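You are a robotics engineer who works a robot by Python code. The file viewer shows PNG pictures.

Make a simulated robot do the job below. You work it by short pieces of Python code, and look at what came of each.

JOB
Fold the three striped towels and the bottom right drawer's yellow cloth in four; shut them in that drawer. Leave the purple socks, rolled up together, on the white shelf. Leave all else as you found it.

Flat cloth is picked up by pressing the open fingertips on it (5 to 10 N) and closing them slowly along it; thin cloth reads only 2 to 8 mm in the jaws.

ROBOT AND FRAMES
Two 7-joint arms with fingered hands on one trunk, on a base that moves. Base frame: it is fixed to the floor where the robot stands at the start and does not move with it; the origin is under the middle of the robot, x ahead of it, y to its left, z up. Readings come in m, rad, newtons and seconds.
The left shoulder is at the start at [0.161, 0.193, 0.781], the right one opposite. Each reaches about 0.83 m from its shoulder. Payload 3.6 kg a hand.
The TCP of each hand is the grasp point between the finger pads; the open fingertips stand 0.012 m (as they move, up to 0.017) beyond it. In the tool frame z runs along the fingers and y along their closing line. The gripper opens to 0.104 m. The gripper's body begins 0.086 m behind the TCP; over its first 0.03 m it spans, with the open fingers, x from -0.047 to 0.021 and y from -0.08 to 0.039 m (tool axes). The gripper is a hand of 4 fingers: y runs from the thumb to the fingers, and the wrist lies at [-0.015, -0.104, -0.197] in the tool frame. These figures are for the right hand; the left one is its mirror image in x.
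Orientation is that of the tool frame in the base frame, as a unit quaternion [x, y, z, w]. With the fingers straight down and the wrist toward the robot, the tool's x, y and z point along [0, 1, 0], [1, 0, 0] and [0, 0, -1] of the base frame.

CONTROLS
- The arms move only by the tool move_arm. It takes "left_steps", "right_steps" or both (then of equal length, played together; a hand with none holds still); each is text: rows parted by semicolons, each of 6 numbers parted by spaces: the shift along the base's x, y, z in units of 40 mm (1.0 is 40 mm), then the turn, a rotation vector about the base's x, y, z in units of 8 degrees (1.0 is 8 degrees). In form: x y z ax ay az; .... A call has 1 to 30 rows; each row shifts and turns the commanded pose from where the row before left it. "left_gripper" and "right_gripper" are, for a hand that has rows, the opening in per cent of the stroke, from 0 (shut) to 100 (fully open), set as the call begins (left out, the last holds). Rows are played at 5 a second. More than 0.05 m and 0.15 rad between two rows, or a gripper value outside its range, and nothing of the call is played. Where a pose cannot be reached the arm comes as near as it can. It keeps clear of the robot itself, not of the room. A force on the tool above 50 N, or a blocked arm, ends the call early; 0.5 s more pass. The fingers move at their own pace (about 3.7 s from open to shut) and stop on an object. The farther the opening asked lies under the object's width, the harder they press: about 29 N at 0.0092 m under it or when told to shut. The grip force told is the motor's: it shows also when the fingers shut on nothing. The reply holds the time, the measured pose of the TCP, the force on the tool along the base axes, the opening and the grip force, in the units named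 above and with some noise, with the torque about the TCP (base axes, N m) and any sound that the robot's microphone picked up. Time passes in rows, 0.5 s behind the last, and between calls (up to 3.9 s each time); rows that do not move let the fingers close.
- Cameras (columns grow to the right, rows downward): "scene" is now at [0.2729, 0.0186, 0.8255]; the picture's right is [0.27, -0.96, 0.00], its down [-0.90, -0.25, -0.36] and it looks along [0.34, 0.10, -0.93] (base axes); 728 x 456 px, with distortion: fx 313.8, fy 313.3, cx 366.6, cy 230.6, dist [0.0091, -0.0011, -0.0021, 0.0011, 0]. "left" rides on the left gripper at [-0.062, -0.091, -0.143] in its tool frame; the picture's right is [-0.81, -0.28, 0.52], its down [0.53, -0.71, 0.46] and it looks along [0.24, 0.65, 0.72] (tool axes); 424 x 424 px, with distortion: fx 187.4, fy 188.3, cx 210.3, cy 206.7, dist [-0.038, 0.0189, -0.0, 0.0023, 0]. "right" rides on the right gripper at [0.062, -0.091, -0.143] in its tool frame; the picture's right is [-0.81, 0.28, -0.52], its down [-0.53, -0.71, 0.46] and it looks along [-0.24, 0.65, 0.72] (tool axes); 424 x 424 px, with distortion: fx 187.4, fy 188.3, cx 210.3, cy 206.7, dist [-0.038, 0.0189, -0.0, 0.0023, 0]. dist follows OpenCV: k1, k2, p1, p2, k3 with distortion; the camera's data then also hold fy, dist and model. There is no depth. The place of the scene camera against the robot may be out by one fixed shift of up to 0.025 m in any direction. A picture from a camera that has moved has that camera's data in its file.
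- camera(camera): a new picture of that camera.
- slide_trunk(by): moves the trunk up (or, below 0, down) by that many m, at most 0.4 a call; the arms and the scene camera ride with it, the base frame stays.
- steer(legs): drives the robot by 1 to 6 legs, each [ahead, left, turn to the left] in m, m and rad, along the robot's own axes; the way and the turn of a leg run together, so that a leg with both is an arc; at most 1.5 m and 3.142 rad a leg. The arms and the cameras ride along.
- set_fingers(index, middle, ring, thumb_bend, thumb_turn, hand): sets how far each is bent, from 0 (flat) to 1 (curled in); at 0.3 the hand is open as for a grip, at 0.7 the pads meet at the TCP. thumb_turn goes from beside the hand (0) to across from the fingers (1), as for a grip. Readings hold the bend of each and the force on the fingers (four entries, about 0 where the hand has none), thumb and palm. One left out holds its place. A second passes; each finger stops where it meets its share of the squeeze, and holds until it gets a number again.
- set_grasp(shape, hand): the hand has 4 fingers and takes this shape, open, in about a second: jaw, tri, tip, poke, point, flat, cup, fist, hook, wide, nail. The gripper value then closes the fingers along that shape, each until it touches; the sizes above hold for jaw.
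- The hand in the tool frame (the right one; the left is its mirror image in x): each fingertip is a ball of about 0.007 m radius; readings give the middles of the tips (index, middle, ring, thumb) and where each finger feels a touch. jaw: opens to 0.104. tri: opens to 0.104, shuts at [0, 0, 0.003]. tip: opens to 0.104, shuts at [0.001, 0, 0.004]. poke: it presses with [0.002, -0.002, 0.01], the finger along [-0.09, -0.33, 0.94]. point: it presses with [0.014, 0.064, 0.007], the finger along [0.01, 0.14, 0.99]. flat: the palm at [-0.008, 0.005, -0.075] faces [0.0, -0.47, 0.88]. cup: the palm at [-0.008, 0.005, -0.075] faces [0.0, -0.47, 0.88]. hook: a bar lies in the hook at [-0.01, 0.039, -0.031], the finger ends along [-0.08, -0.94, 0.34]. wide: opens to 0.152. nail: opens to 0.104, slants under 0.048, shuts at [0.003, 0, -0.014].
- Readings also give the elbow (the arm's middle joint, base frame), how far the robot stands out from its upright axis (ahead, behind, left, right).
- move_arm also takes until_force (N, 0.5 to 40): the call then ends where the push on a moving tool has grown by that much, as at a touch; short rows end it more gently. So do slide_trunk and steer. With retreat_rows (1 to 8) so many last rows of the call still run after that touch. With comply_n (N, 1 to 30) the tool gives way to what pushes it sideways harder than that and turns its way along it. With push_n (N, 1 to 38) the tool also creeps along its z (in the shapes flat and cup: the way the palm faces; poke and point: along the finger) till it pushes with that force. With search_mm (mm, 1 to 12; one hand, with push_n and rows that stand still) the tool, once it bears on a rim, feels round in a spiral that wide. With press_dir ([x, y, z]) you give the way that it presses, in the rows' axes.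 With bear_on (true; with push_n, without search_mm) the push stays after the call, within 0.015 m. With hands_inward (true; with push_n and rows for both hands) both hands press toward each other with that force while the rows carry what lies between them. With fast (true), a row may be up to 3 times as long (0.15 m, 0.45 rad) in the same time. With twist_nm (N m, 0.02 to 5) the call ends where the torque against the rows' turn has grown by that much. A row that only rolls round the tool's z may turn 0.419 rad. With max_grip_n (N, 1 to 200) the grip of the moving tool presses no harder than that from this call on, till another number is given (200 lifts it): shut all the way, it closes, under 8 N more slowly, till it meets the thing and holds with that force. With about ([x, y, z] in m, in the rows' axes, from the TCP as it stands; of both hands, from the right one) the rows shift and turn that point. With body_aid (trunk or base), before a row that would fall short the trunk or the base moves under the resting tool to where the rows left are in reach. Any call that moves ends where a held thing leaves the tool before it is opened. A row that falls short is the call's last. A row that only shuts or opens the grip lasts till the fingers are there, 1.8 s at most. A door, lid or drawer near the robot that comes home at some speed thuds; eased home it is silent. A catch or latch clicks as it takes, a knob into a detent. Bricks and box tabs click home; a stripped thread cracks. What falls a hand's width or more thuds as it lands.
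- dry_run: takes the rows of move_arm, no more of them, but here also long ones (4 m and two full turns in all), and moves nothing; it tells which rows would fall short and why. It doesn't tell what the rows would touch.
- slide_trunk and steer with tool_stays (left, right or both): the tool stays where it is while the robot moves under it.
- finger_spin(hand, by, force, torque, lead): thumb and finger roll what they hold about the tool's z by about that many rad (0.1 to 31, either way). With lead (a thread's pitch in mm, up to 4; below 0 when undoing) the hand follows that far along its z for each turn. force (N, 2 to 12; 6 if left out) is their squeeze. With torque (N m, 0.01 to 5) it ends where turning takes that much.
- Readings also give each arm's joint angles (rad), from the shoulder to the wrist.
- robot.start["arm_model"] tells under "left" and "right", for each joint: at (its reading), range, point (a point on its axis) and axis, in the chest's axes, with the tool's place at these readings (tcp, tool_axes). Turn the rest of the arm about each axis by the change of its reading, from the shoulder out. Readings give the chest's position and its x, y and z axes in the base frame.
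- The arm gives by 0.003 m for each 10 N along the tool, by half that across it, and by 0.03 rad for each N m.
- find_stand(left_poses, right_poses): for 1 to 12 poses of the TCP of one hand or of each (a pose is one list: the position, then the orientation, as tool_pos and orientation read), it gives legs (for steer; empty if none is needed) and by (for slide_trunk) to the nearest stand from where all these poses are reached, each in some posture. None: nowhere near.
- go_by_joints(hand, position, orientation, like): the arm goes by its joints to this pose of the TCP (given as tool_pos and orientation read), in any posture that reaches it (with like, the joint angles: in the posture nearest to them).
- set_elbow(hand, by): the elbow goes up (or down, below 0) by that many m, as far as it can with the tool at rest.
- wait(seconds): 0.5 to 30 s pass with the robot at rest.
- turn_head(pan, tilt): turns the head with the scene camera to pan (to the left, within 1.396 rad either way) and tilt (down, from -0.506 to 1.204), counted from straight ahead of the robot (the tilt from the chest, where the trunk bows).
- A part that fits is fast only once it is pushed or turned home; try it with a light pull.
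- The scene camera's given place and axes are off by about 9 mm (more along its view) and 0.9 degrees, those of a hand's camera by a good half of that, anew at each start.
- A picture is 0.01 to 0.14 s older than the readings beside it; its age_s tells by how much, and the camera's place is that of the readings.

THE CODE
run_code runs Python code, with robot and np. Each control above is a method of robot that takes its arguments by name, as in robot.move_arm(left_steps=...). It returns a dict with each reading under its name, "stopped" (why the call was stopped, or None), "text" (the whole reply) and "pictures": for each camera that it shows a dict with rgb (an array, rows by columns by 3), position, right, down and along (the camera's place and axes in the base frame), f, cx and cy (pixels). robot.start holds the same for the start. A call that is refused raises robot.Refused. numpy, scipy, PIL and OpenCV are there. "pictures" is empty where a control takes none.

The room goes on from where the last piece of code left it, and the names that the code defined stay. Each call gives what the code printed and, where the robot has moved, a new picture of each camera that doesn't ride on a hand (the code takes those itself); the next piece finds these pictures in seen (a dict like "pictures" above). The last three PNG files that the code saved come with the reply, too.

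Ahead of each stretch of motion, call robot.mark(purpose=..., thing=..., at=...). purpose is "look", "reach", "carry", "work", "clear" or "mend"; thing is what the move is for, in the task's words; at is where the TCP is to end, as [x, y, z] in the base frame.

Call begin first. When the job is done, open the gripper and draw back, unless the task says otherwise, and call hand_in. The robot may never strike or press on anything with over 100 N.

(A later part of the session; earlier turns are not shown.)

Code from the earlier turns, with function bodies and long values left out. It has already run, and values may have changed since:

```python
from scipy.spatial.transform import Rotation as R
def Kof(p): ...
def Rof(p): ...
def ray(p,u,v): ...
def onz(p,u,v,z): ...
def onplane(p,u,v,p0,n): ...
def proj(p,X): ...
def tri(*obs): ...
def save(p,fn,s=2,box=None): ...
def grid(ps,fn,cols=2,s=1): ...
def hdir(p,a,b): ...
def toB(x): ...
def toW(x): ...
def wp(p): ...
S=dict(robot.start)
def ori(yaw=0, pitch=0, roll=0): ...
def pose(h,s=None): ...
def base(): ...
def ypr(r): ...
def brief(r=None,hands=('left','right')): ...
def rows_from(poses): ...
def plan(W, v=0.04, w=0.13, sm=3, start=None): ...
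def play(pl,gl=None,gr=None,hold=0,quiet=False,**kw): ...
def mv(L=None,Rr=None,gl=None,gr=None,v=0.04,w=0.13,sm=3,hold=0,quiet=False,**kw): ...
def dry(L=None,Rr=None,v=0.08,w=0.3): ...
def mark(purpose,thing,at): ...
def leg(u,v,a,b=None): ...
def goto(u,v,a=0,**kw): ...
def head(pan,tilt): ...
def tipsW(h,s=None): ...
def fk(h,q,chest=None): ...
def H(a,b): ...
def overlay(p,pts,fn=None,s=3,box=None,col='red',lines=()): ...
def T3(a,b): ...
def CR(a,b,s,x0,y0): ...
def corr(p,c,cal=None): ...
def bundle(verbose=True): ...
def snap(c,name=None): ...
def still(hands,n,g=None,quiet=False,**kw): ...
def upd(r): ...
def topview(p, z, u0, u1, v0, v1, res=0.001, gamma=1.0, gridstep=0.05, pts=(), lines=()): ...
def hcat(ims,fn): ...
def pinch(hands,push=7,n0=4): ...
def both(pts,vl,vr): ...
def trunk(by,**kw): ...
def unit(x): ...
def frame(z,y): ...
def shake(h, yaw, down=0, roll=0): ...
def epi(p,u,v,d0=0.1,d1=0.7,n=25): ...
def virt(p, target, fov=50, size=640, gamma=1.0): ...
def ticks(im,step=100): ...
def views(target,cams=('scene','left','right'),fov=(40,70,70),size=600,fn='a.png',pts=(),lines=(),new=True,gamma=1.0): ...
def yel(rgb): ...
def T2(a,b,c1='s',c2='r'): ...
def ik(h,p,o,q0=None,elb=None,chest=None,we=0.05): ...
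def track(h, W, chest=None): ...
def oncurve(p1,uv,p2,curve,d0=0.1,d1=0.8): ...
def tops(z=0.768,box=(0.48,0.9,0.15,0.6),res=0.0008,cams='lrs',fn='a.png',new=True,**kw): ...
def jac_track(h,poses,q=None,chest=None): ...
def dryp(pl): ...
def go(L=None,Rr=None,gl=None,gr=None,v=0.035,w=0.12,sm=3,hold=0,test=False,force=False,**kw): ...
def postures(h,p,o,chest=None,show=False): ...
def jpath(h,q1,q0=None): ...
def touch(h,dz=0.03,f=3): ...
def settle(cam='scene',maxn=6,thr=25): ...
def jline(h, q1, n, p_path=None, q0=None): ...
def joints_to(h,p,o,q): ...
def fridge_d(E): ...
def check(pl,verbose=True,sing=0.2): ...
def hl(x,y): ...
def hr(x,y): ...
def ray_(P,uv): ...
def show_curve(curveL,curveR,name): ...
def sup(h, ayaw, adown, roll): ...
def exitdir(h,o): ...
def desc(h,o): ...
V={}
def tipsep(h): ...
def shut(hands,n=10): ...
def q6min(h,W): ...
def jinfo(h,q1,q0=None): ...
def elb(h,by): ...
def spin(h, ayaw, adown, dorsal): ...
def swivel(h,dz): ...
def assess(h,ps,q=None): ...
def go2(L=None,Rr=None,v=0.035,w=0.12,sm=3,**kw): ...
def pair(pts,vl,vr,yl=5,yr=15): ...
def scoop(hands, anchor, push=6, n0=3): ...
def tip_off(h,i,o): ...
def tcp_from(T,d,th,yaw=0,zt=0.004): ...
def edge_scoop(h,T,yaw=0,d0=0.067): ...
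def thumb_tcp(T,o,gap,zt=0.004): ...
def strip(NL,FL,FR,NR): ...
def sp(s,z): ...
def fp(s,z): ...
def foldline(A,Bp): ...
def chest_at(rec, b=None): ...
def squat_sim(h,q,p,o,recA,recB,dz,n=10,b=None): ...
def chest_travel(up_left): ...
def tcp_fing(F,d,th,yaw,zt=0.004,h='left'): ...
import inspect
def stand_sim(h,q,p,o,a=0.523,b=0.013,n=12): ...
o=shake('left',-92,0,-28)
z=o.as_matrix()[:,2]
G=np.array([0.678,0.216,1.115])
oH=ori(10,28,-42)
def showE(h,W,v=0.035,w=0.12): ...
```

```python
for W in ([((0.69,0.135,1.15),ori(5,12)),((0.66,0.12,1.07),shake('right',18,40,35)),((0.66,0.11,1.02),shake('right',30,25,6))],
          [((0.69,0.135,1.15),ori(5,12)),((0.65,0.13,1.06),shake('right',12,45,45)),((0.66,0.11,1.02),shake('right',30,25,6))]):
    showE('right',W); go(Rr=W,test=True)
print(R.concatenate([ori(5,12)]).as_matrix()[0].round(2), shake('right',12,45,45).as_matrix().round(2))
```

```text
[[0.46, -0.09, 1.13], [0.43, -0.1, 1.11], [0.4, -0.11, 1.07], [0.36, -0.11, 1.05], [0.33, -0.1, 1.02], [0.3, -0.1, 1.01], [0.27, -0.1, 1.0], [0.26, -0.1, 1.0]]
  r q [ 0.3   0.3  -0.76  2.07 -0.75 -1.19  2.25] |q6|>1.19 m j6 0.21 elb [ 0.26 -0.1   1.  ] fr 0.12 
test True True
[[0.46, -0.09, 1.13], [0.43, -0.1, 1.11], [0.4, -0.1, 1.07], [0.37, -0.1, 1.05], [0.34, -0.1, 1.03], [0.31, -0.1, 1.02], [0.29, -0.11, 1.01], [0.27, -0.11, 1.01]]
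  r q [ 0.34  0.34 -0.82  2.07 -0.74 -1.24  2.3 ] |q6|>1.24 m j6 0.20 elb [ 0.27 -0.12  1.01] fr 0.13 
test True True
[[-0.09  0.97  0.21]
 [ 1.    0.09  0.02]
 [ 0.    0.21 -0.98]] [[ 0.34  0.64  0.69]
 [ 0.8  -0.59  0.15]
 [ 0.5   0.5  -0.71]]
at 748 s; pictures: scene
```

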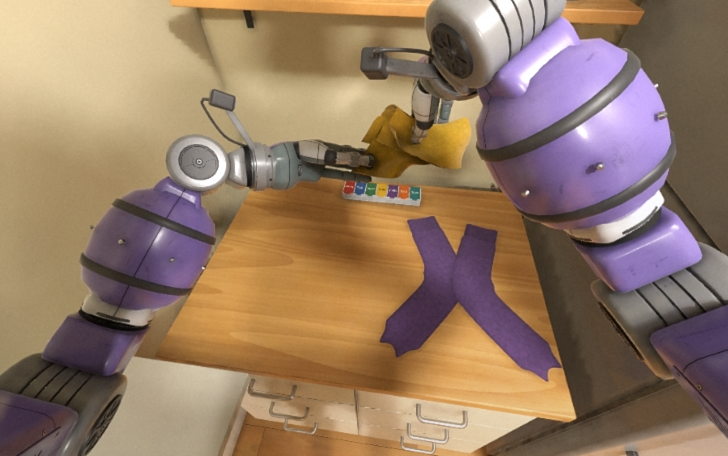

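```python
mark('work','yellow cloth: hang it by one corner',(0.75,0.30,1.2))
upd(robot.move_arm(right_steps='0 0 0 0 0 0; 0 0 0 0 0 0; 0 0 0 0 0 0',right_gripper=55))
go(L=[((0.70,0.26,1.15),R.concatenate([o,o,oH]).mean()),((0.74,0.30,1.2),R.concatenate([o,oH,oH,oH]).mean()),((0.75,0.30,1.21),oH)],
   Rr=[((0.69,0.125,1.16),ori(5,12)),((0.66,0.11,1.07),shake('right',18,40,35)),((0.66,0.11,1.02),shake('right',30,25,6))])
print('leant' in S['text'])
```

```text
l q [ 0.84  0.6  -0.41  2.11  0.31 -1.26  1.35] |q6|>1.03 m j4 0.40 elb [0.39 0.52 1.11] vmax 0.53 zmin 1.04 
  r q [ 0.28  0.28 -0.75  2.07 -0.76 -1.18  2.23] |q6|>1.18 m j6 0.19 elb [ 0.25 -0.1   1.  ] fr 0.12 
t 754.7 stopped None base [ 0.1916  0.1575 -0.008 ] chest [0.1835 0.1619 1.3052] trunk [-0.523, 0.013]
  left [0.75   0.2996 1.2098] ypr [  9.9  27.9 -42. ] F [-0.2 -1.4 -0.9] gap 0.0 grip 29.0 ff [0.0, 0.0, 0.1, 0.1, 0.0, 0.0] elb [0.39 0.52 1.11]
  right [0.6598 0.1094 1.0203] ypr [-45.8  12.5  64.3] F [-1.5  1.7  2.4] gap 0.0567 grip 0.1 ff [0.0, 0.1, 0.1, 0.0, 0.0, 0.0] elb [ 0.25 -0.1   1.  ]
False
at 755 s; pictures: scene
```

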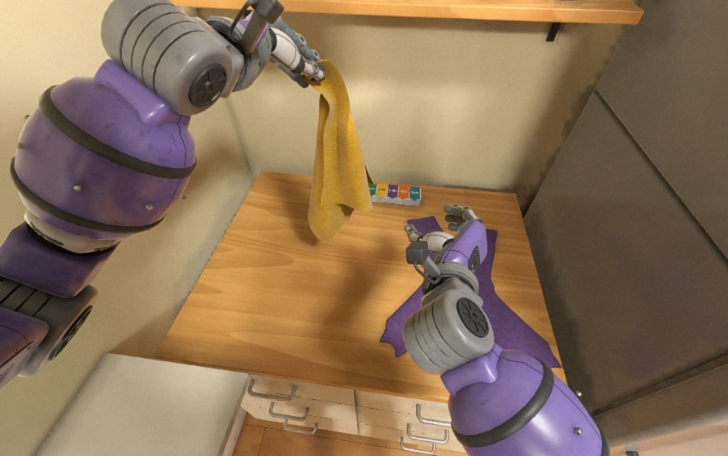

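```python
settle()
views((0.75,0.27,1.0),fov=(50,80,75),size=640,gamma=0.8)
```

```text
moving px 133
moving px 20
at 758 s; pictures: scene, a.png
```

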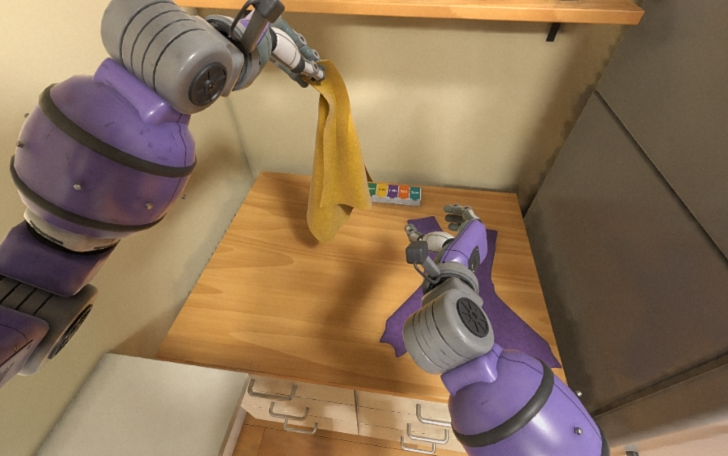

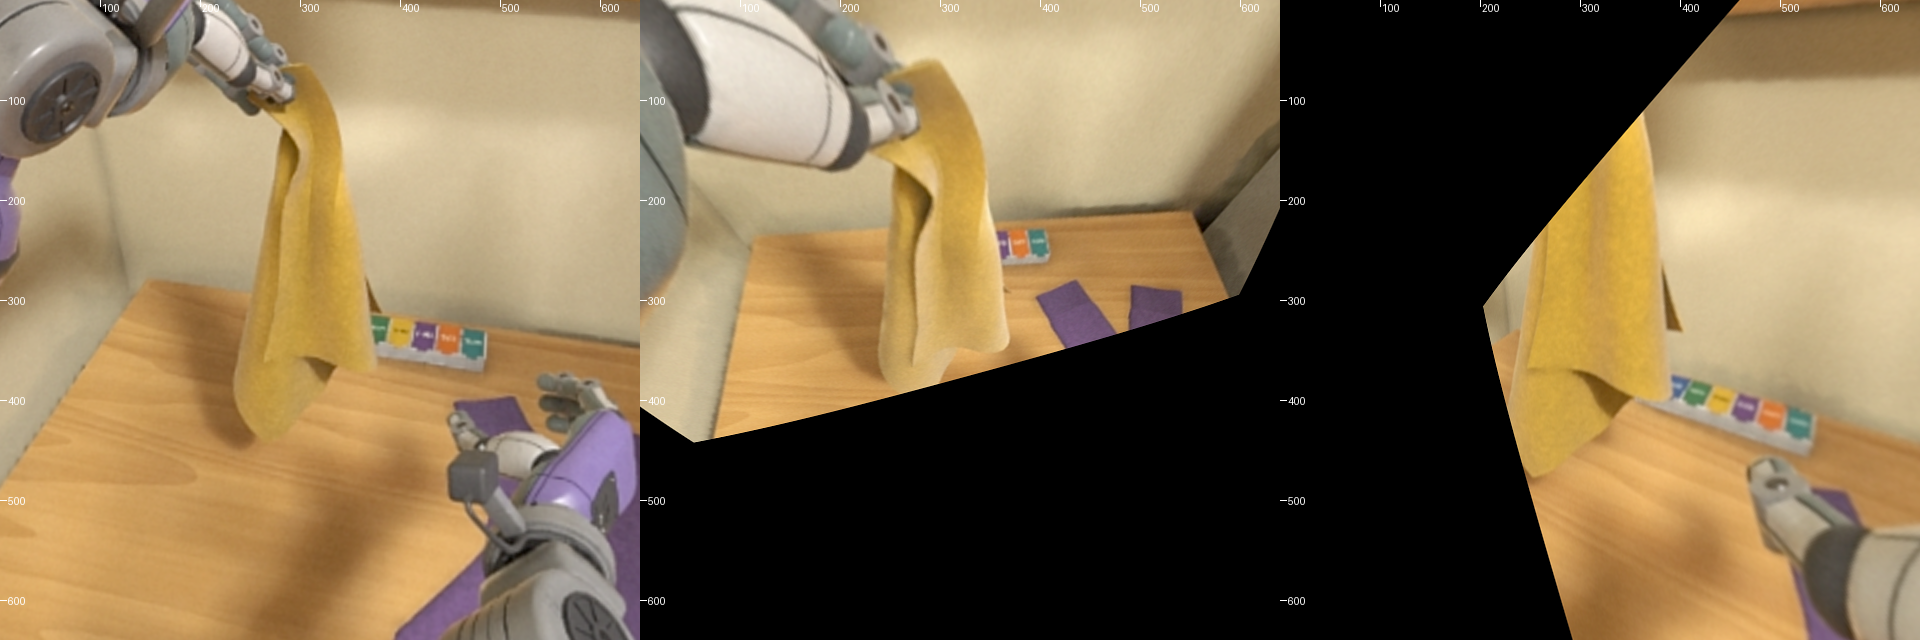

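```python
C,e=tri((V['s'],381,313),(V['l'],369,293),(V['r'],402,331)); print(C,e)
print(tri((V['s'],381,313),(V['r'],402,331)))
C2,e=tri((V['s'],267,362),(V['l'],273,365),(V['r'],248,367)); print('front',C2,e)
print('fold',tri((V['s'],376,368),(V['l'],368,346),(V['r'],390,398)))
print('low',tri((V['s'],265,440),(V['r'],255,477)))
views(C,fov=(20,30,30),size=500,gamma=0.8,new=False,pts=[C])
```

```text
[0.7804 0.2197 0.9904] [0.0015, 0.0013, 0.0007]
(array([0.7857, 0.2203, 0.9873]), [0.0005, 0.0005])
front [0.7234 0.3148 0.9622] [0.0022, 0.0015, 0.0009]
fold (array([0.7428, 0.2169, 0.9559]), [0.0022, 0.0067, 0.0049])
low (array([0.728 , 0.3223, 0.8437]), [0.0017, 0.0017])
at 758 s; pictures: a.png
```

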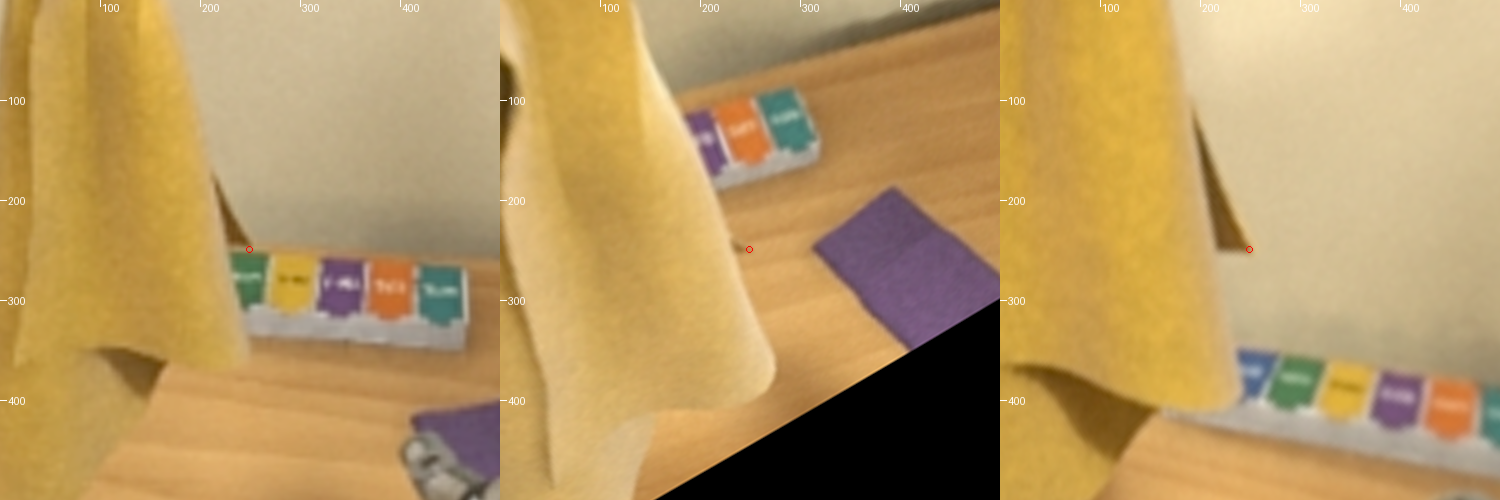

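```python
for yl,yr in [(-20,60),(-30,55),(-25,65)]:
    oL=ori(yl,28,-42); oR=shake('right',yr,22,6)
    Rz=R.from_euler('z',yl-10,degrees=True); Pl=np.array([0.76,0.30,1.21]); Cn=Pl+Rz.apply(C-np.array([0.75,0.30,1.21])); 
    z=oR.as_matrix()[:,2]; print(Cn.round(3))
    go(L=[(Pl,oL)],Rr=[(Cn+[0,0,0.02]-0.05*z,oR)],test=True)
```

```text
[0.746 0.215 0.99 ]
  l q [ 0.95  0.77 -0.42  1.77  1.19 -0.88  0.66] |q6|>0.88 m j4 0.41 elb [0.39 0.56 1.15] vmax 0.56 zmin 1.11 
  r q [ 0.61  0.45 -0.83  1.82 -0.21 -0.65  2.1 ] |q6|>0.65 m j4 0.44 elb [ 0.34 -0.15  1.05] fr 0.12 
test True True
[0.732 0.219 0.99 ]
  l q [ 1.02  0.75 -0.44  1.61  1.49 -0.93  0.33] |q6|>0.88 m j4 0.41 elb [0.4  0.56 1.16] vmax 0.56 zmin 1.11 
  r q [ 0.52  0.39 -0.81  1.9  -0.36 -0.77  2.14] |q6|>0.77 m j4 0.44 elb [ 0.32 -0.13  1.03] fr 0.15 
test True True
[0.739 0.217 0.99 ]
  l q [ 0.98  0.76 -0.43  1.7   1.35 -0.89  0.49] |q6|>0.88 m j4 0.41 elb [0.39 0.56 1.16] vmax 0.56 zmin 1.11 
  r q [ 0.65  0.51 -0.87  1.81 -0.11 -0.56  2.07] |q6|>0.56 m j4 0.44 elb [ 0.35 -0.17  1.06] fr 0.10 ['FRIDGE']
test False True
at 758 s; pictures: scene
```

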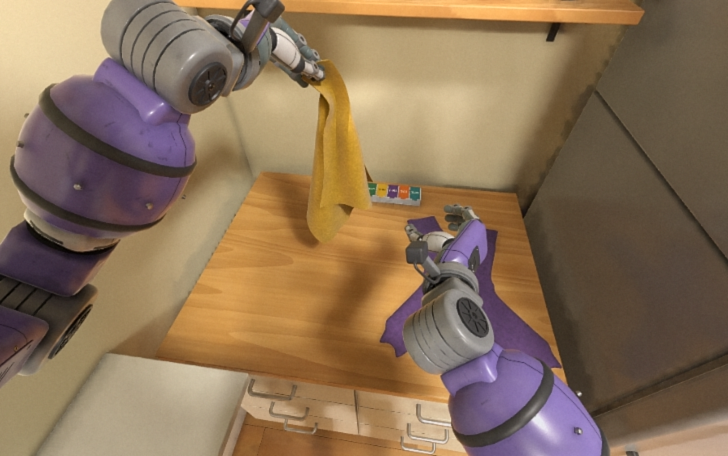

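```python
yl=-27; oL=ori(yl,28,-42); oR=shake('right',52,22,6)
Rz=R.from_euler('z',yl-10,degrees=True); Pl=np.array([0.77,0.29,1.20]); Cn=Pl+Rz.apply(C-np.array([0.75,0.30,1.21])); z=oR.as_matrix()[:,2]
mark('reach','yellow cloth side corner',Cn)
go(L=[(Pl,oL)],Rr=[(Cn+[0.01,0,0.025]-0.065*z,oR)],gr=30,w=0.08)
if 'leant' not in S['text']:
    settle(); views(Cn,fov=(30,45,45),size=600,gamma=0.8,pts=[Cn])
```

```text
l q [ 1.    0.72 -0.46  1.63  1.39 -0.89  0.41] |q6|>0.86 m j4 0.41 elb [0.4  0.55 1.16] vmax 0.55 zmin 1.11 
  r q [ 0.53  0.4  -0.78  1.88 -0.37 -0.78  2.16] |q6|>0.78 m j4 0.44 elb [ 0.32 -0.13  1.03] fr 0.14 
t 760.8 stopped None base [ 0.1916  0.1575 -0.008 ] chest [0.1834 0.1622 1.3054] trunk [-0.523, 0.013]
  left [0.7701 0.2893 1.1998] ypr [-26.9  27.9 -42.2] F [-1.1 -1.  -1.4] gap 0.0 grip 28.3 ff [0.0, 0.0, 0.1, 0.0, 0.0, 0.0] elb [0.41 0.54 1.15]
  right [0.718  0.161  1.0291] ypr [-22.4  14.5  67.3] F [-2.2  2.4  2.7] gap 0.0312 grip 0.0 ff [0.0, 0.0, 0.0, 0.0, 0.0, 0.0] elb [ 0.32 -0.13  1.03]
moving px 13
at 762 s; pictures: scene, a.png
```

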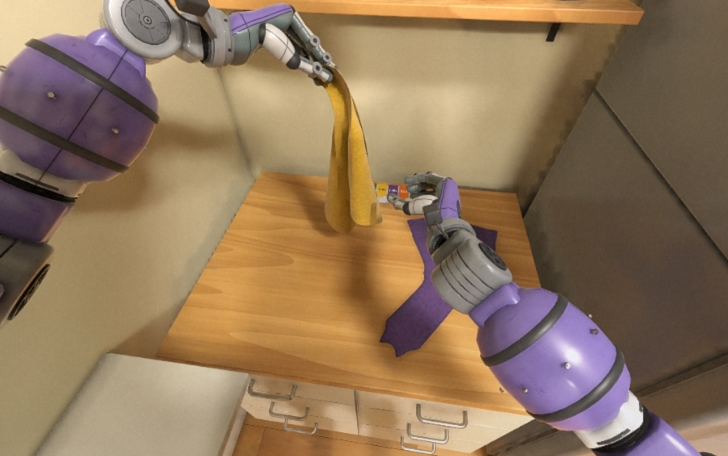

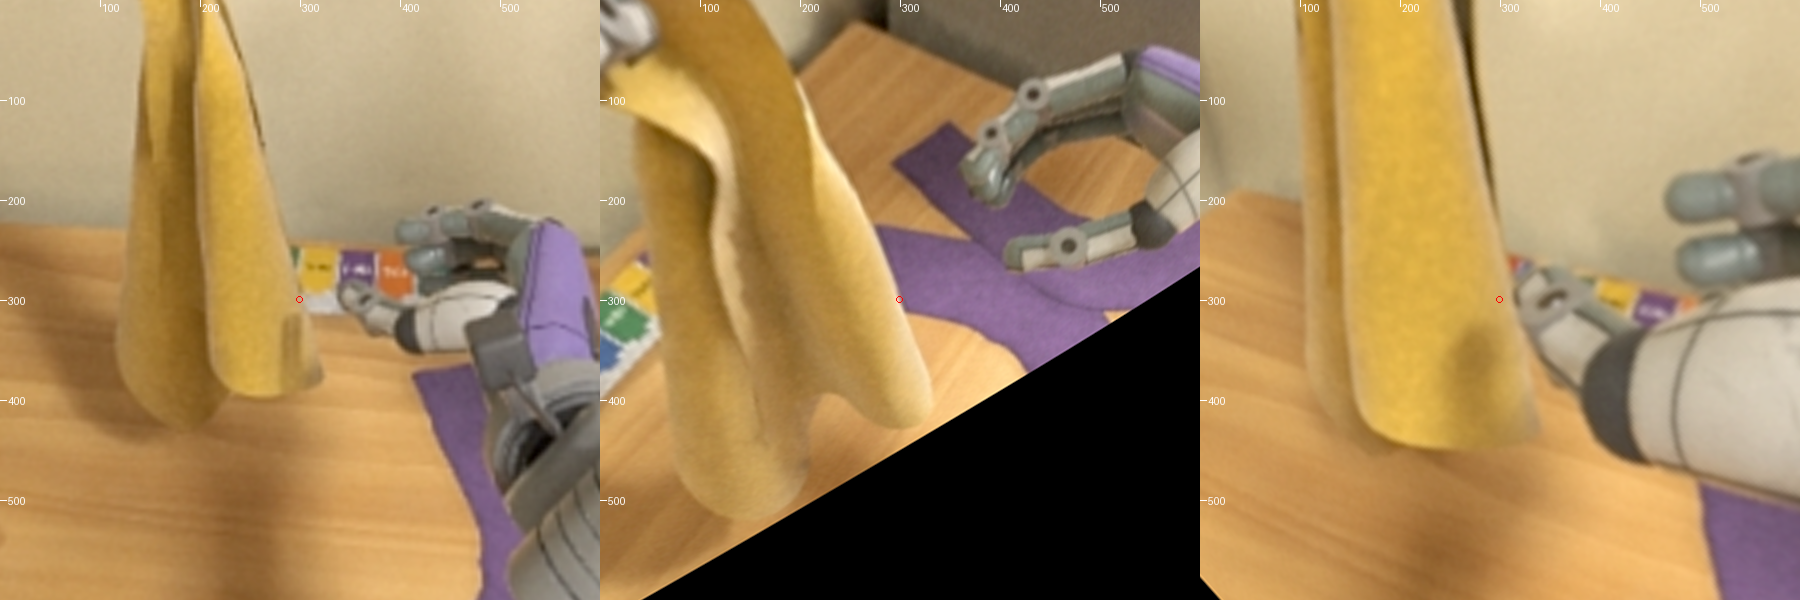

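```python
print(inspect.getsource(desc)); print(desc(pose('left')[1]) if True else '')
for yl in (-55,-70):
    go(L=[((0.77,0.27,1.20),ori(yl,28,-42))],test=True)
for d in (0,-20,-40,-60):
    print('dorsal',d); go(L=[((0.76,0.28,1.19),spin('left',-30,55,d))],test=True)
```

```text
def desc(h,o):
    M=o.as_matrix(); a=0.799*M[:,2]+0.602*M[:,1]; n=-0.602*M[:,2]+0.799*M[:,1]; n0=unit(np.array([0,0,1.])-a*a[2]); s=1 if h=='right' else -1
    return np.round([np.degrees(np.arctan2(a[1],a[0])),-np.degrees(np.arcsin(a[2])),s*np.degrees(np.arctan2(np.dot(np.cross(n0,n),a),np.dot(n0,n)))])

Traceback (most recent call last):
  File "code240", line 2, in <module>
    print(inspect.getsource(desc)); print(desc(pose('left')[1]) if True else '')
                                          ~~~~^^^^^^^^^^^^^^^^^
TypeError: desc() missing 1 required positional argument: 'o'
at 762 s; pictures: none, as the robot has not moved
```

```python
print(desc('left',pose('left')[1]), desc('left',ori(10,28,-42)))
M=pose('left')[1].as_matrix(); print(M.round(2)); n=-0.602*M[:,2]+0.799*M[:,1]; print(n)
for yl in (-55,-70):
    go(L=[((0.77,0.27,1.20),ori(yl,28,-42))],test=True)
for d in (0,-20,-40,-60):
    oo=spin('left',-30,55,d); print('dorsal',d,oo.as_matrix().round(2).tolist()); go(L=[((0.76,0.28,1.19),oo)],test=True)
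```

```text
[-44.  18.  45.] [-7. 18. 45.]
[[ 0.33  0.93  0.15]
 [ 0.66 -0.12 -0.74]
 [-0.67  0.35 -0.66]]
[0.6525 0.3511 0.6722]
  l q [ 1.26  0.49 -0.46  1.04  1.8  -1.33 -0.27] |q6|>0.92 m j6 0.68 elb [0.47 0.49 1.19] vmax 0.54 zmin 1.15 
test True True
  l q [ 1.63  0.26 -0.54  0.19  1.82 -1.68 -0.77] |q6|>0.92 m j4 0.16 elb [0.51 0.42 1.29] vmax 0.54 zmin 1.15 
test True True
dorsal 0 [[0.15, 0.98, -0.12], [0.96, -0.17, -0.23], [-0.25, -0.08, -0.97]]
  l q [ 1.46  0.57 -0.81  1.47  1.1  -1.52  0.6 ] |q6|>0.94 m j6 0.49 elb [0.48 0.5  1.24] vmax 0.55 zmin 1.16 
test True True
dorsal -20 [[0.39, 0.92, -0.07], [0.92, -0.4, -0.06], [-0.08, -0.04, -1.0]]
  l q [ 1.49  0.56 -0.85  1.46  1.12 -1.51  0.33] |q6|>0.93 m j6 0.50 elb [0.48 0.5  1.25] vmax 0.55 zmin 1.16 
test True True
dorsal -40 [[0.6, 0.8, 0.02], [0.8, -0.6, 0.09], [0.08, -0.04, -1.0]]
  l q [ 1.51  0.55 -0.88  1.47  1.13 -1.5   0.08] |q6|>0.93 m j6 0.51 elb [0.48 0.49 1.26] vmax 0.54 zmin 1.16 
test True True
dorsal -60 [[0.76, 0.64, 0.14], [0.61, -0.76, 0.22], [0.25, -0.08, -0.97]]
  l q [ 1.53  0.55 -0.91  1.49  1.14 -1.49 -0.18] |q6|>0.93 m j6 0.51 elb [0.48 0.49 1.26] vmax 0.54 zmin 1.16 
test True True
at 762 s; pictures: scene
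```

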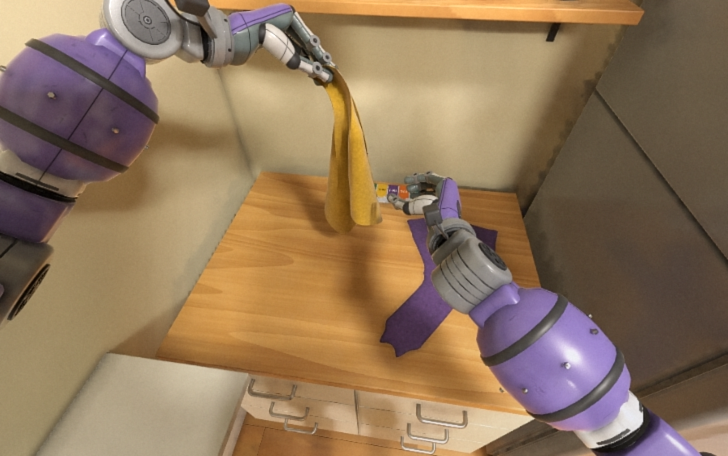

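```python
oL=spin('left',-30,52,-55); oR=shake('right',40,22,6)
go(L=[((0.765,0.28,1.19),oL)],Rr=[((0.665,0.15,1.02),oR)],w=0.09)
if 'leant' not in S['text']:
    settle(); Cn=np.array([0.71,0.23,0.98]); views(Cn,fov=(35,50,50),size=600,gamma=0.8,pts=[Cn])
```

```text
l q [ 1.5   0.56 -0.89  1.51  1.12 -1.45 -0.1 ] |q6|>0.92 m j6 0.56 elb [0.48 0.5  1.25] vmax 0.54 zmin 1.16 
  r q [ 0.31  0.29 -0.76  2.03 -0.7  -0.99  2.23] |q6|>0.79 m j4 0.49 elb [ 0.26 -0.1   1.  ] fr 0.15 
t 765.2 stopped None base [ 0.1916  0.1575 -0.008 ] chest [0.1837 0.1619 1.305 ] trunk [-0.523, 0.013]
  left [0.7646 0.2798 1.1896] ypr [-46.4  -0.6  12. ] F [ 0.4  0.1 -0.3] gap 0.0 grip 29.3 ff [0.1, 0.1, 0.0, 0.0, 0.0, 0.0] elb [0.48 0.5  1.25]
  right [0.6659 0.1491 1.02  ] ypr [-33.9  14.8  67.1] F [-1.8  2.1  2.9] gap 0.0312 grip 0.1 ff [0.1, 0.0, 0.1, 0.1, 0.1, 0.1] elb [ 0.26 -0.11  1.  ]
moving px 3763
moving px 2457
moving px 261
moving px 1267
moving px 1330
moving px 1266
at 772 s; pictures: scene, a.png
```

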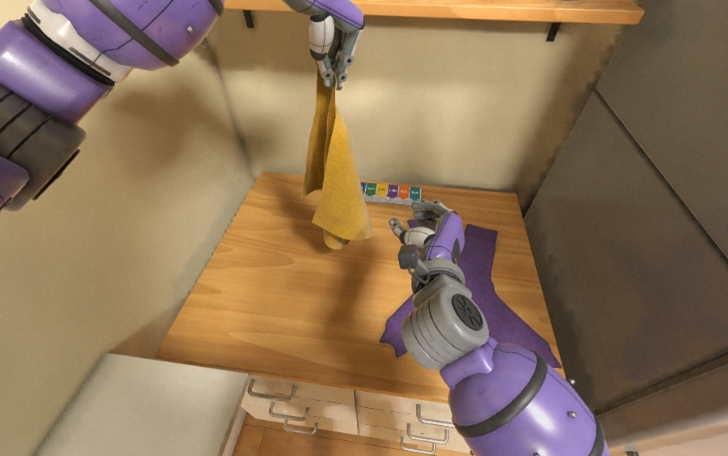

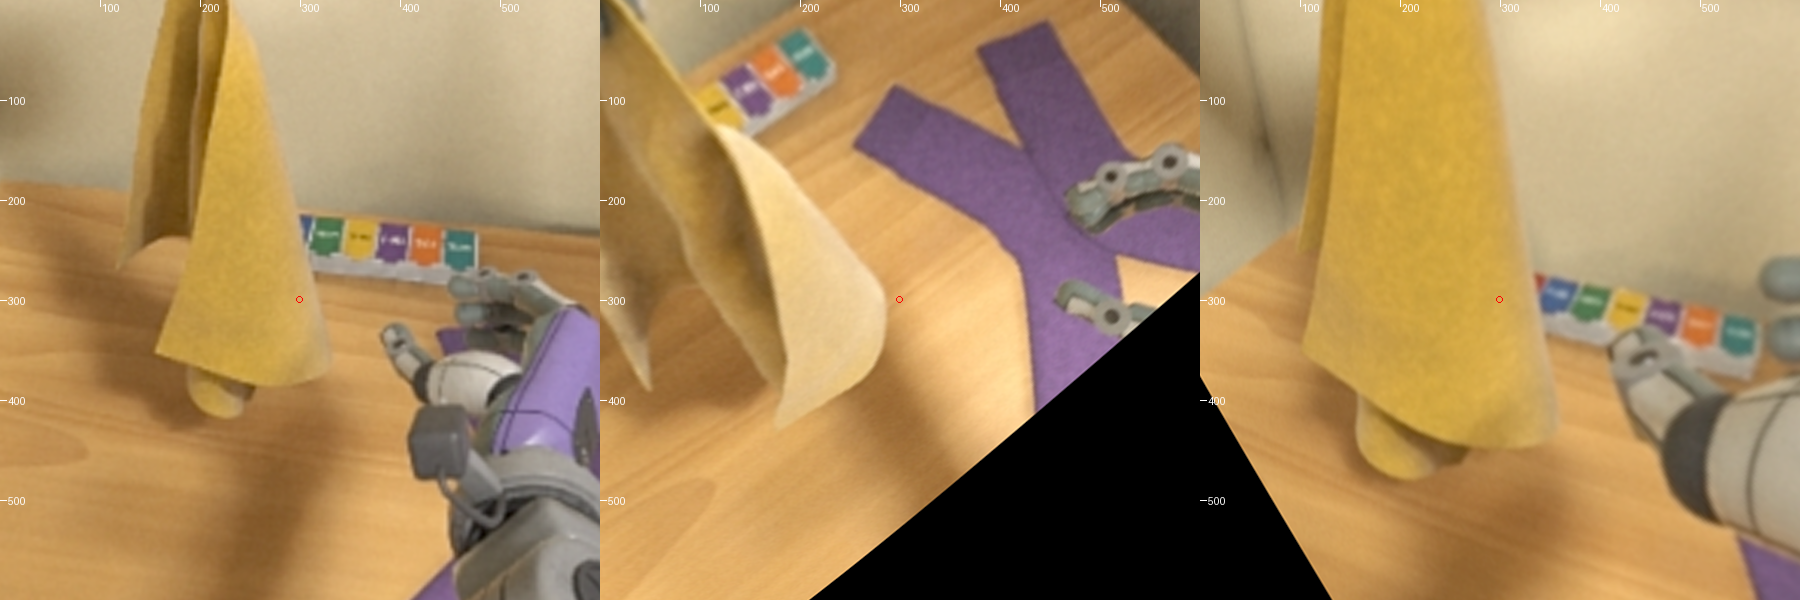

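```python
C,e=tri((V['s'],156,352),(V['l'],176,430),(V['r'],103,347)); print(C,e)
Hh=oncurve(V['s'],(240,380),V['r'],[(103,347),(160,385),(230,432),(290,447),(350,440)]); print(Hh)
Hh2=oncurve(V['l'],(255,375),V['s'],[(156,352),(220,373),(270,386),(328,374)]); print(Hh2)
for y_,p_,r_ in [(25,12,8),(35,12,8),(35,20,8),(45,15,8)]:
    go(L=[((0.765,0.28,1.19),ori(y_,p_,r_))],test=True)
```

```text
[0.7015 0.3259 0.9298] [0.0039, 0.0013, 0.0031]
[(array([0.703 , 0.2694, 0.9043]), np.float64(0.3)), (array([0.6954, 0.2675, 0.9135]), np.float64(1.5)), (array([0.7124, 0.2718, 0.8929]), np.float64(2.0)), (array([0.7965, 0.2934, 0.7906]), np.float64(2.4)), (array([0.7877, 0.2911, 0.8013]), np.float64(2.7)), (array([0.7789, 0.2889, 0.8119]), np.float64(2.9)), (array([0.7714, 0.2869, 0.8211]), np.float64(3.2)), (array([0.7639, 0.285 , 0.8303]), np.float64(3.4)), (array([0.7563, 0.2831, 0.8394]), np.float64(3.7)), (array([0.7463, 0.2805, 0.8517]), np.float64(4.0)), (array([0.7375, 0.2783, 0.8623]), np.float64(4.4))]
[(array([0.704 , 0.2703, 0.9051]), np.float64(0.3))]
  l q [ 1.5   0.36 -1.03  1.6   0.38 -1.94  1.1 ] |q6|>1.45 m j6 0.06 elb [0.5  0.44 1.24] vmax 0.50 zmin 1.24 
test True True
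  l q [ 1.62  0.33 -1.18  1.49  0.48 -2.    1.31] |q6|>1.45 m j6 0.01 elb [0.51 0.43 1.27] vmax 0.50 zmin 1.24 
test True True
  l q [ 1.63  0.35 -1.29  1.59  0.41 -1.99  1.38] |q6|>1.45 m j6 0.02 elb [0.51 0.43 1.27] vmax 0.50 zmin 1.23 
test True True
  l q [ 1.8   0.29 -1.48  1.4   0.7  -1.99  1.58] |q6|>1.45 m j6 0.02 elb [0.51 0.41 1.32] vmax 0.50 zmin 1.24 
test True True
at 772 s; pictures: scene
```

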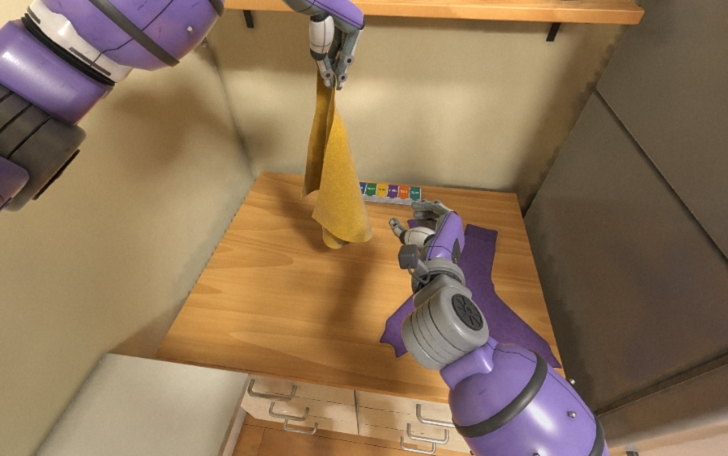

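```python
oL=ori(32,20,4); oR=shake('right',15,25,6)
W=dict(L=[((0.775,0.29,1.17),oL)],Rr=[((0.65,0.205,0.965),oR)])
if go(**W,w=0.08,test=True):
    go(**W,w=0.08,gr=35)
    if 'leant' not in S['text']:
        settle(maxn=8); Cn=np.array([0.72,0.24,0.92]); views(Cn,fov=(35,50,50),size=600,gamma=0.8,pts=[Cn])
```

```text
l q [ 1.4   0.36 -1.03  1.64  0.17 -1.93  1.22] |q6|>1.44 m j6 0.08 elb [0.49 0.44 1.21] vmax 0.50 zmin 1.21 
  r q [ 0.28 -0.14 -0.87  1.58 -1.24 -1.35  2.52] |q6|>1.01 m j2 0.26 elb [0.25 0.04 1.  ] fr 0.21 
test True True
  l q [ 1.4   0.36 -1.03  1.64  0.17 -1.93  1.22] |q6|>1.44 m j6 0.08 elb [0.49 0.44 1.21] vmax 0.50 zmin 1.21 
  r q [ 0.28 -0.14 -0.87  1.58 -1.24 -1.35  2.52] |q6|>1.01 m j2 0.26 elb [0.25 0.04 1.  ] fr 0.21 
t 776.6 stopped None base [ 0.1916  0.1575 -0.008 ] chest [0.1842 0.1622 1.3046] trunk [-0.523, 0.013]
  left [0.7752 0.2891 1.1697] ypr [32.2 19.9  4.2] F [0.9 0.3 0. ] gap 0.0 grip 29.0 ff [0.0, 0.0, 0.0, 0.0, 0.0, 0.1] elb [0.5  0.44 1.22]
  right [0.6497 0.2043 0.9637] ypr [-62.   12.1  64.7] F [-1.5  0.5  2.4] gap 0.0361 grip 0.0 ff [0.1, 0.0, 0.0, 0.0, 0.0, 0.0] elb [0.3 0.  1. ]
moving px 406
moving px 8
at 779 s; pictures: scene, a.png
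```

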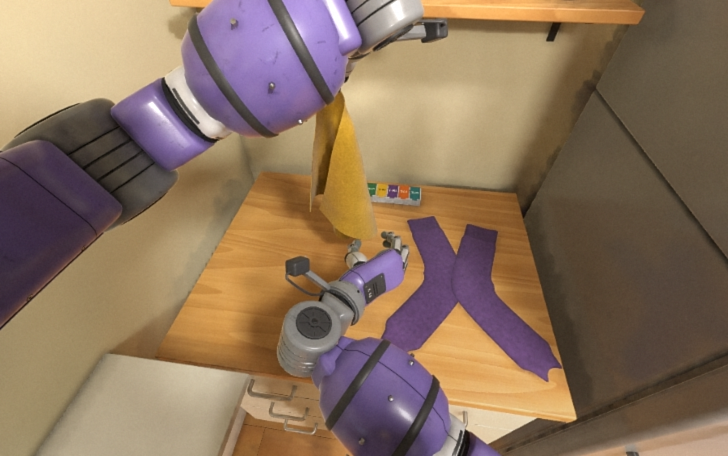

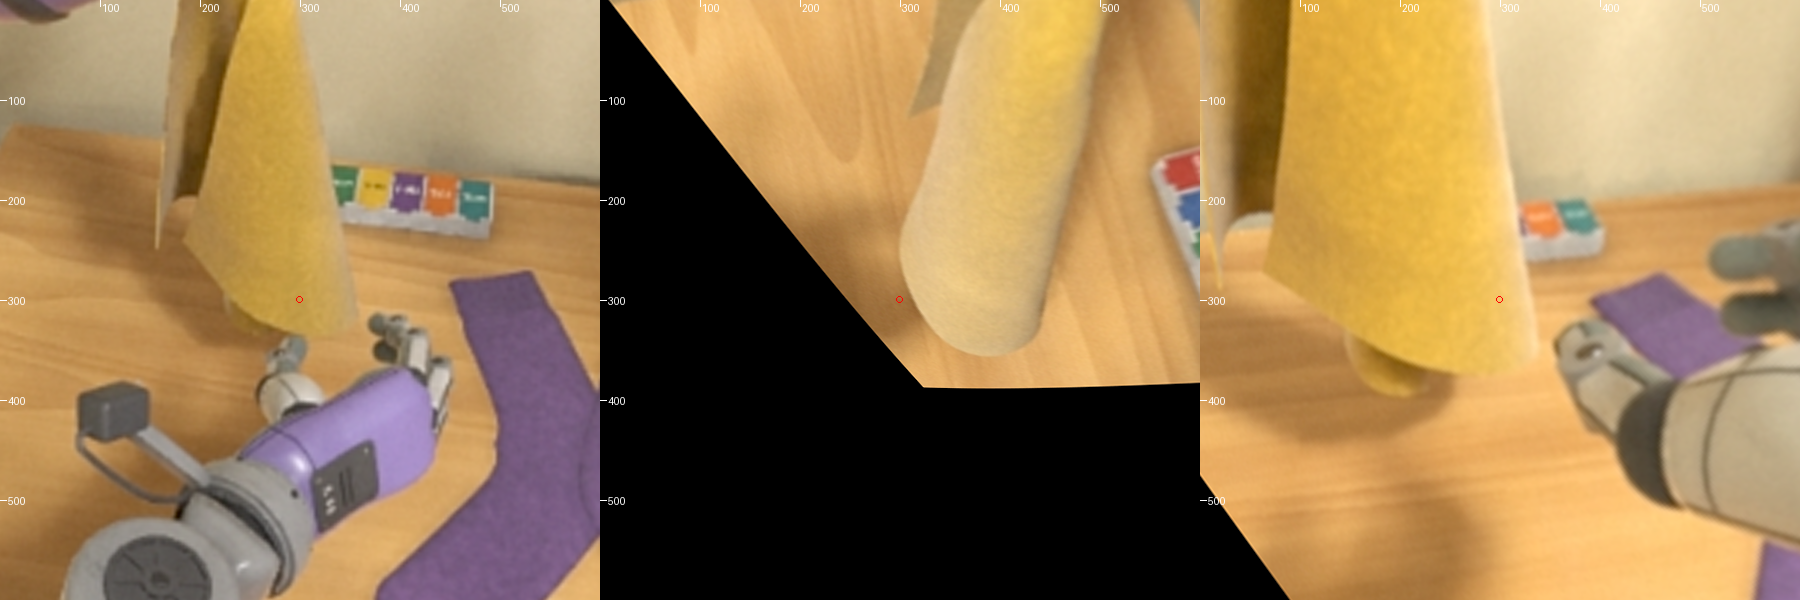

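```python
C,e=tri((V['s'],184,240),(V['r'],63,270)); print(C,e)
C2,e=tri((V['s'],157,249),(V['l'],309,117),(V['r'],21,290)); print('ring',C2,e)
hemR=[(63,270),(110,298),(150,325),(200,355),(250,372),(300,372),(335,360)]
for px in [(205,272),(228,300),(260,322),(300,334),(340,331)]:
    print(px,oncurve(V['s'],px,V['r'],hemR)[:2])
hemL=[(300,250),(310,300),(340,340),(390,356),(430,342),(443,310)]
for px in [(260,322),(300,334),(340,331)]:
    print('L',px,oncurve(V['s'],px,V['l'],hemL)[:2])
views((0.76,0.29,1.0),fov=(50,80,75),size=640,gamma=0.8,new=False,pts=[C,C2])
```

```text
[0.7736 0.3363 0.9081] [0.0014, 0.0014]
ring [0.7566 0.3507 0.9119] [0.0008, 0.0008, 0.0013]
(205, 272) [(array([0.7443, 0.312 , 0.9085]), np.float64(0.4))]
(228, 300) [(array([0.7267, 0.2917, 0.9022]), np.float64(0.4))]
(260, 322) [(array([0.7257, 0.2693, 0.8843]), np.float64(0.4))]
(300, 334) [(array([0.7322, 0.2418, 0.8692]), np.float64(0.1))]
(340, 331) [(array([0.7557, 0.2156, 0.8504]), np.float64(0.4))]
L (260, 322) [(array([0.7308, 0.2706, 0.8782]), np.float64(0.2))]
L (300, 334) [(array([0.7328, 0.2419, 0.8684]), np.float64(0.3))]
L (340, 331) [(array([0.7538, 0.2153, 0.8527]), np.float64(0.4))]
at 779 s; pictures: a.png
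```

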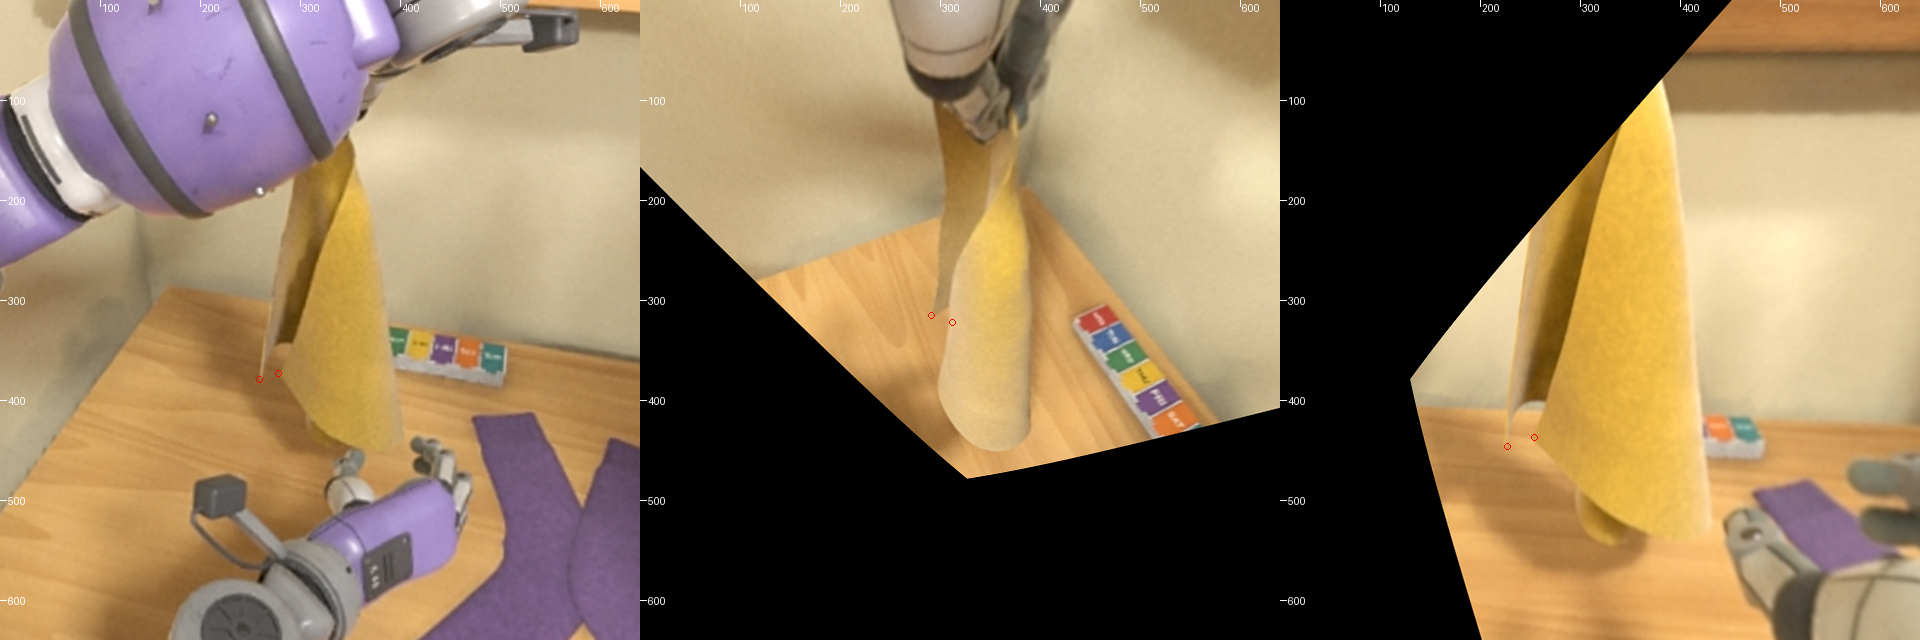

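```python
for pos in [(0.775,0.29,1.15),(0.75,0.29,1.14),(0.75,0.24,1.14)]:
  for y_,p_,r_ in [(32,-3,10),(40,-5,10)]:
    print(pos,y_,p_); go(L=[(pos,ori(y_,p_,r_))],test=True)
for dz in (0.05,0.1,0.15):
    q,d=swivel('left',dz); pl=plan({'left':[((0.76,0.28,1.15),ori(36,-4,10))]},0.035,0.08,3); a=assess('left',pl['left'],q); print(d,a)
```

```text
(0.775, 0.29, 1.15) 32 -3
  l q [ 1.49  0.24 -0.92  1.26  0.43 -1.98  1.05] |q6|>1.94 m j6 0.03 elb [0.51 0.4  1.24] vmax 0.43 zmin 1.22 
test True True
(0.775, 0.29, 1.15) 40 -5
  l q [ 1.55  0.21 -0.97  1.14  0.49 -2.01  1.17] |q6|>1.94 m j6 0.00 elb [0.51 0.39 1.25] vmax 0.43 zmin 1.22 
test True True
(0.75, 0.29, 1.14) 32 -3
  l q [ 1.5   0.33 -1.03  1.41  0.57 -2.    1.19] |q6|>1.94 m j6 0.00 elb [0.5  0.43 1.24] vmax 0.43 zmin 1.22 
test True True
(0.75, 0.29, 1.14) 40 -5
  l q [ 1.6   0.32 -1.17  1.31  0.73 -2.    1.36] |q6|>1.95 m j6 0.01 elb [0.51 0.42 1.27] vmax 0.44 zmin 1.22 
test True True
(0.75, 0.24, 1.14) 32 -3
  l q [ 1.57  0.22 -1.13  1.32  0.63 -1.99  1.28] |q6|>1.95 m j6 0.02 elb [0.51 0.39 1.26] vmax 0.43 zmin 1.22 
test True True
(0.75, 0.24, 1.14) 40 -5
  l q [ 1.64  0.19 -1.22  1.21  0.75 -2.    1.42] |q6|>1.95 m j6 0.01 elb [0.52 0.38 1.28] vmax 0.43 zmin 1.22 
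test True True
0.05003612340811414 {'vmax': np.float64(0.45382582525685766), 'fr': np.float64(0.4342432182680506), 'q6': np.float64(1.8763683398003668), 'err': np.float64(8.86437883463522e-05), 'q': array([ 1.6227,  0.2952, -1.1741,  1.2794,  0.7104, -1.9638,  1.2898]), 'e': array([0.5119, 0.4162, 1.2736])}
0.09900718226870575 {'vmax': np.float64(0.4601683229012543), 'fr': np.float64(0.43425308197950585), 'q6': np.float64(1.779302069443667), 'err': np.float64(9.258589726587657e-05), 'q': array([ 1.7778,  0.335 , -1.4408,  1.2793,  0.9584, -1.8416,  1.4067]), 'e': array([0.5106, 0.4264, 1.3136])}
0.1480382750541649 {'vmax': np.float64(0.45491768426246826), 'fr': np.float64(0.4342602849960161), 'q6': np.float64(1.6523476456783295), 'err': np.float64(0.00010131010577542571), 'q': array([ 1.9358,  0.3346, -1.7062,  1.2792,  1.1789, -1.7005,  1.4855]), 'e': array([0.5063, 0.4264, 1.3537])}
at 779 s; pictures: scene
```

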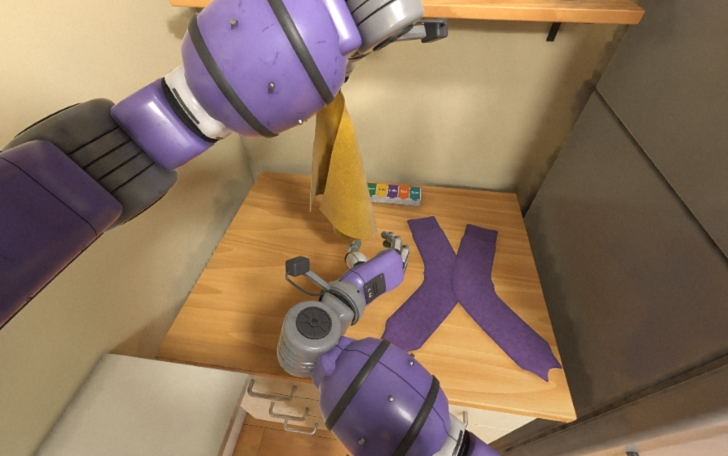

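```python
go(L=[((0.775,0.29,1.165),ori(38,-7,10))],w=0.07)
if 'leant' not in S['text']:
    settle(maxn=5); Cn=np.array([0.73,0.26,0.92]); views(Cn,fov=(35,50,50),size=600,gamma=0.8,pts=[Cn])
```

```text
l q [ 1.59  0.21 -0.97  1.11  0.54 -2.01  1.13] |q6|>1.94 m j6 0.00 elb [0.52 0.39 1.27] vmax 0.43 zmin 1.22 
t 781.0 stopped None base [ 0.1916  0.1575 -0.008 ] chest [0.1836 0.1622 1.3051] trunk [-0.523, 0.013]
  left [0.7757 0.2907 1.1655] ypr [38.  -6.9  9.7] F [-0.2  0.2 -0.4] gap 0.0 grip 29.5 ff [0.0, 0.1, 0.0, 0.0, 0.0, 0.0] elb [0.51 0.39 1.27]
moving px 2603
moving px 6197
moving px 1977
moving px 1235
moving px 1157
at 786 s; pictures: scene, a.png
```

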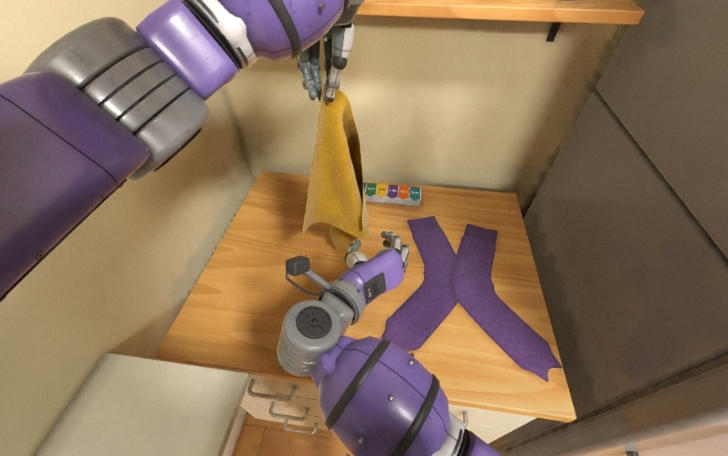

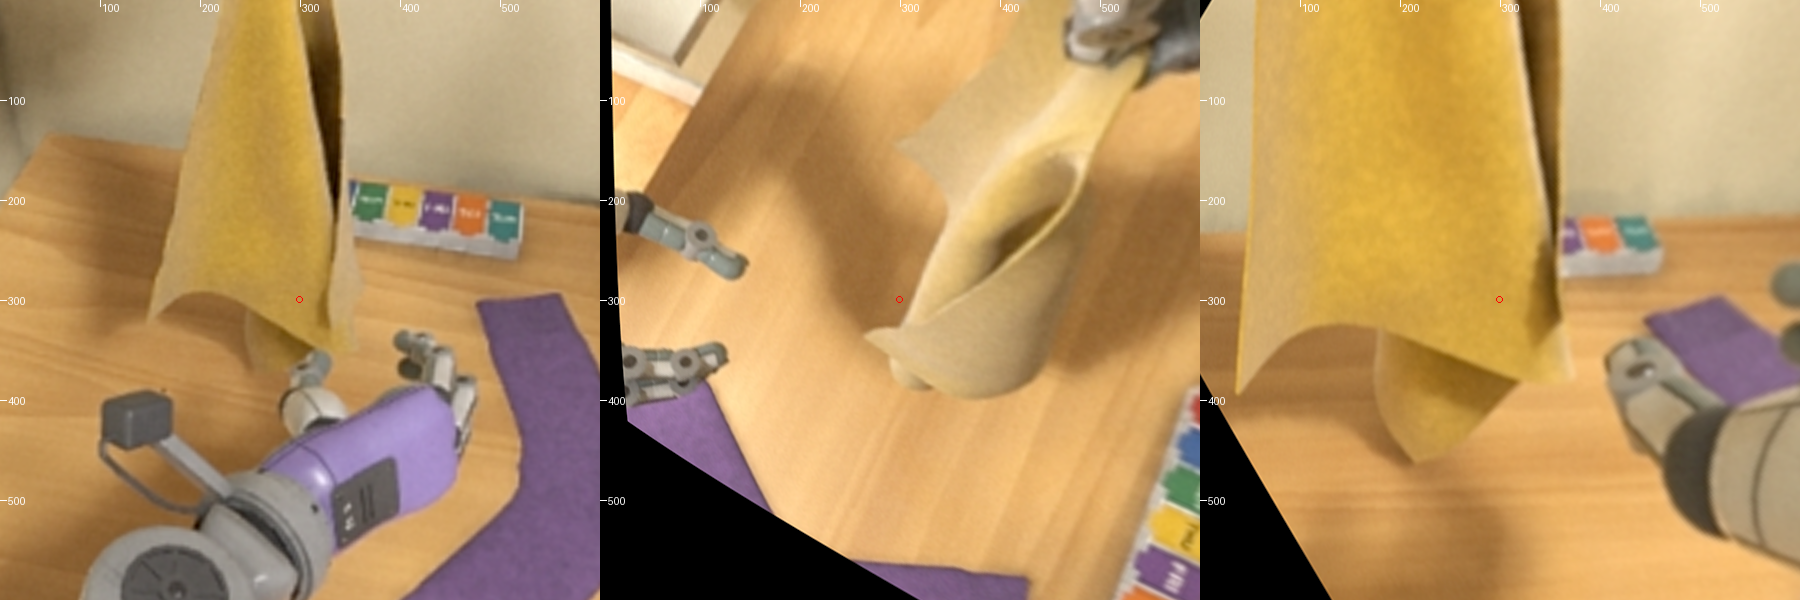

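```python
upd(robot.wait(seconds=2.0))
Cn=np.array([0.73,0.23,0.92]); views(Cn,fov=(18,28,28),size=600,gamma=0.9)
```

```text
at 789 s; pictures: scene, a.png
```

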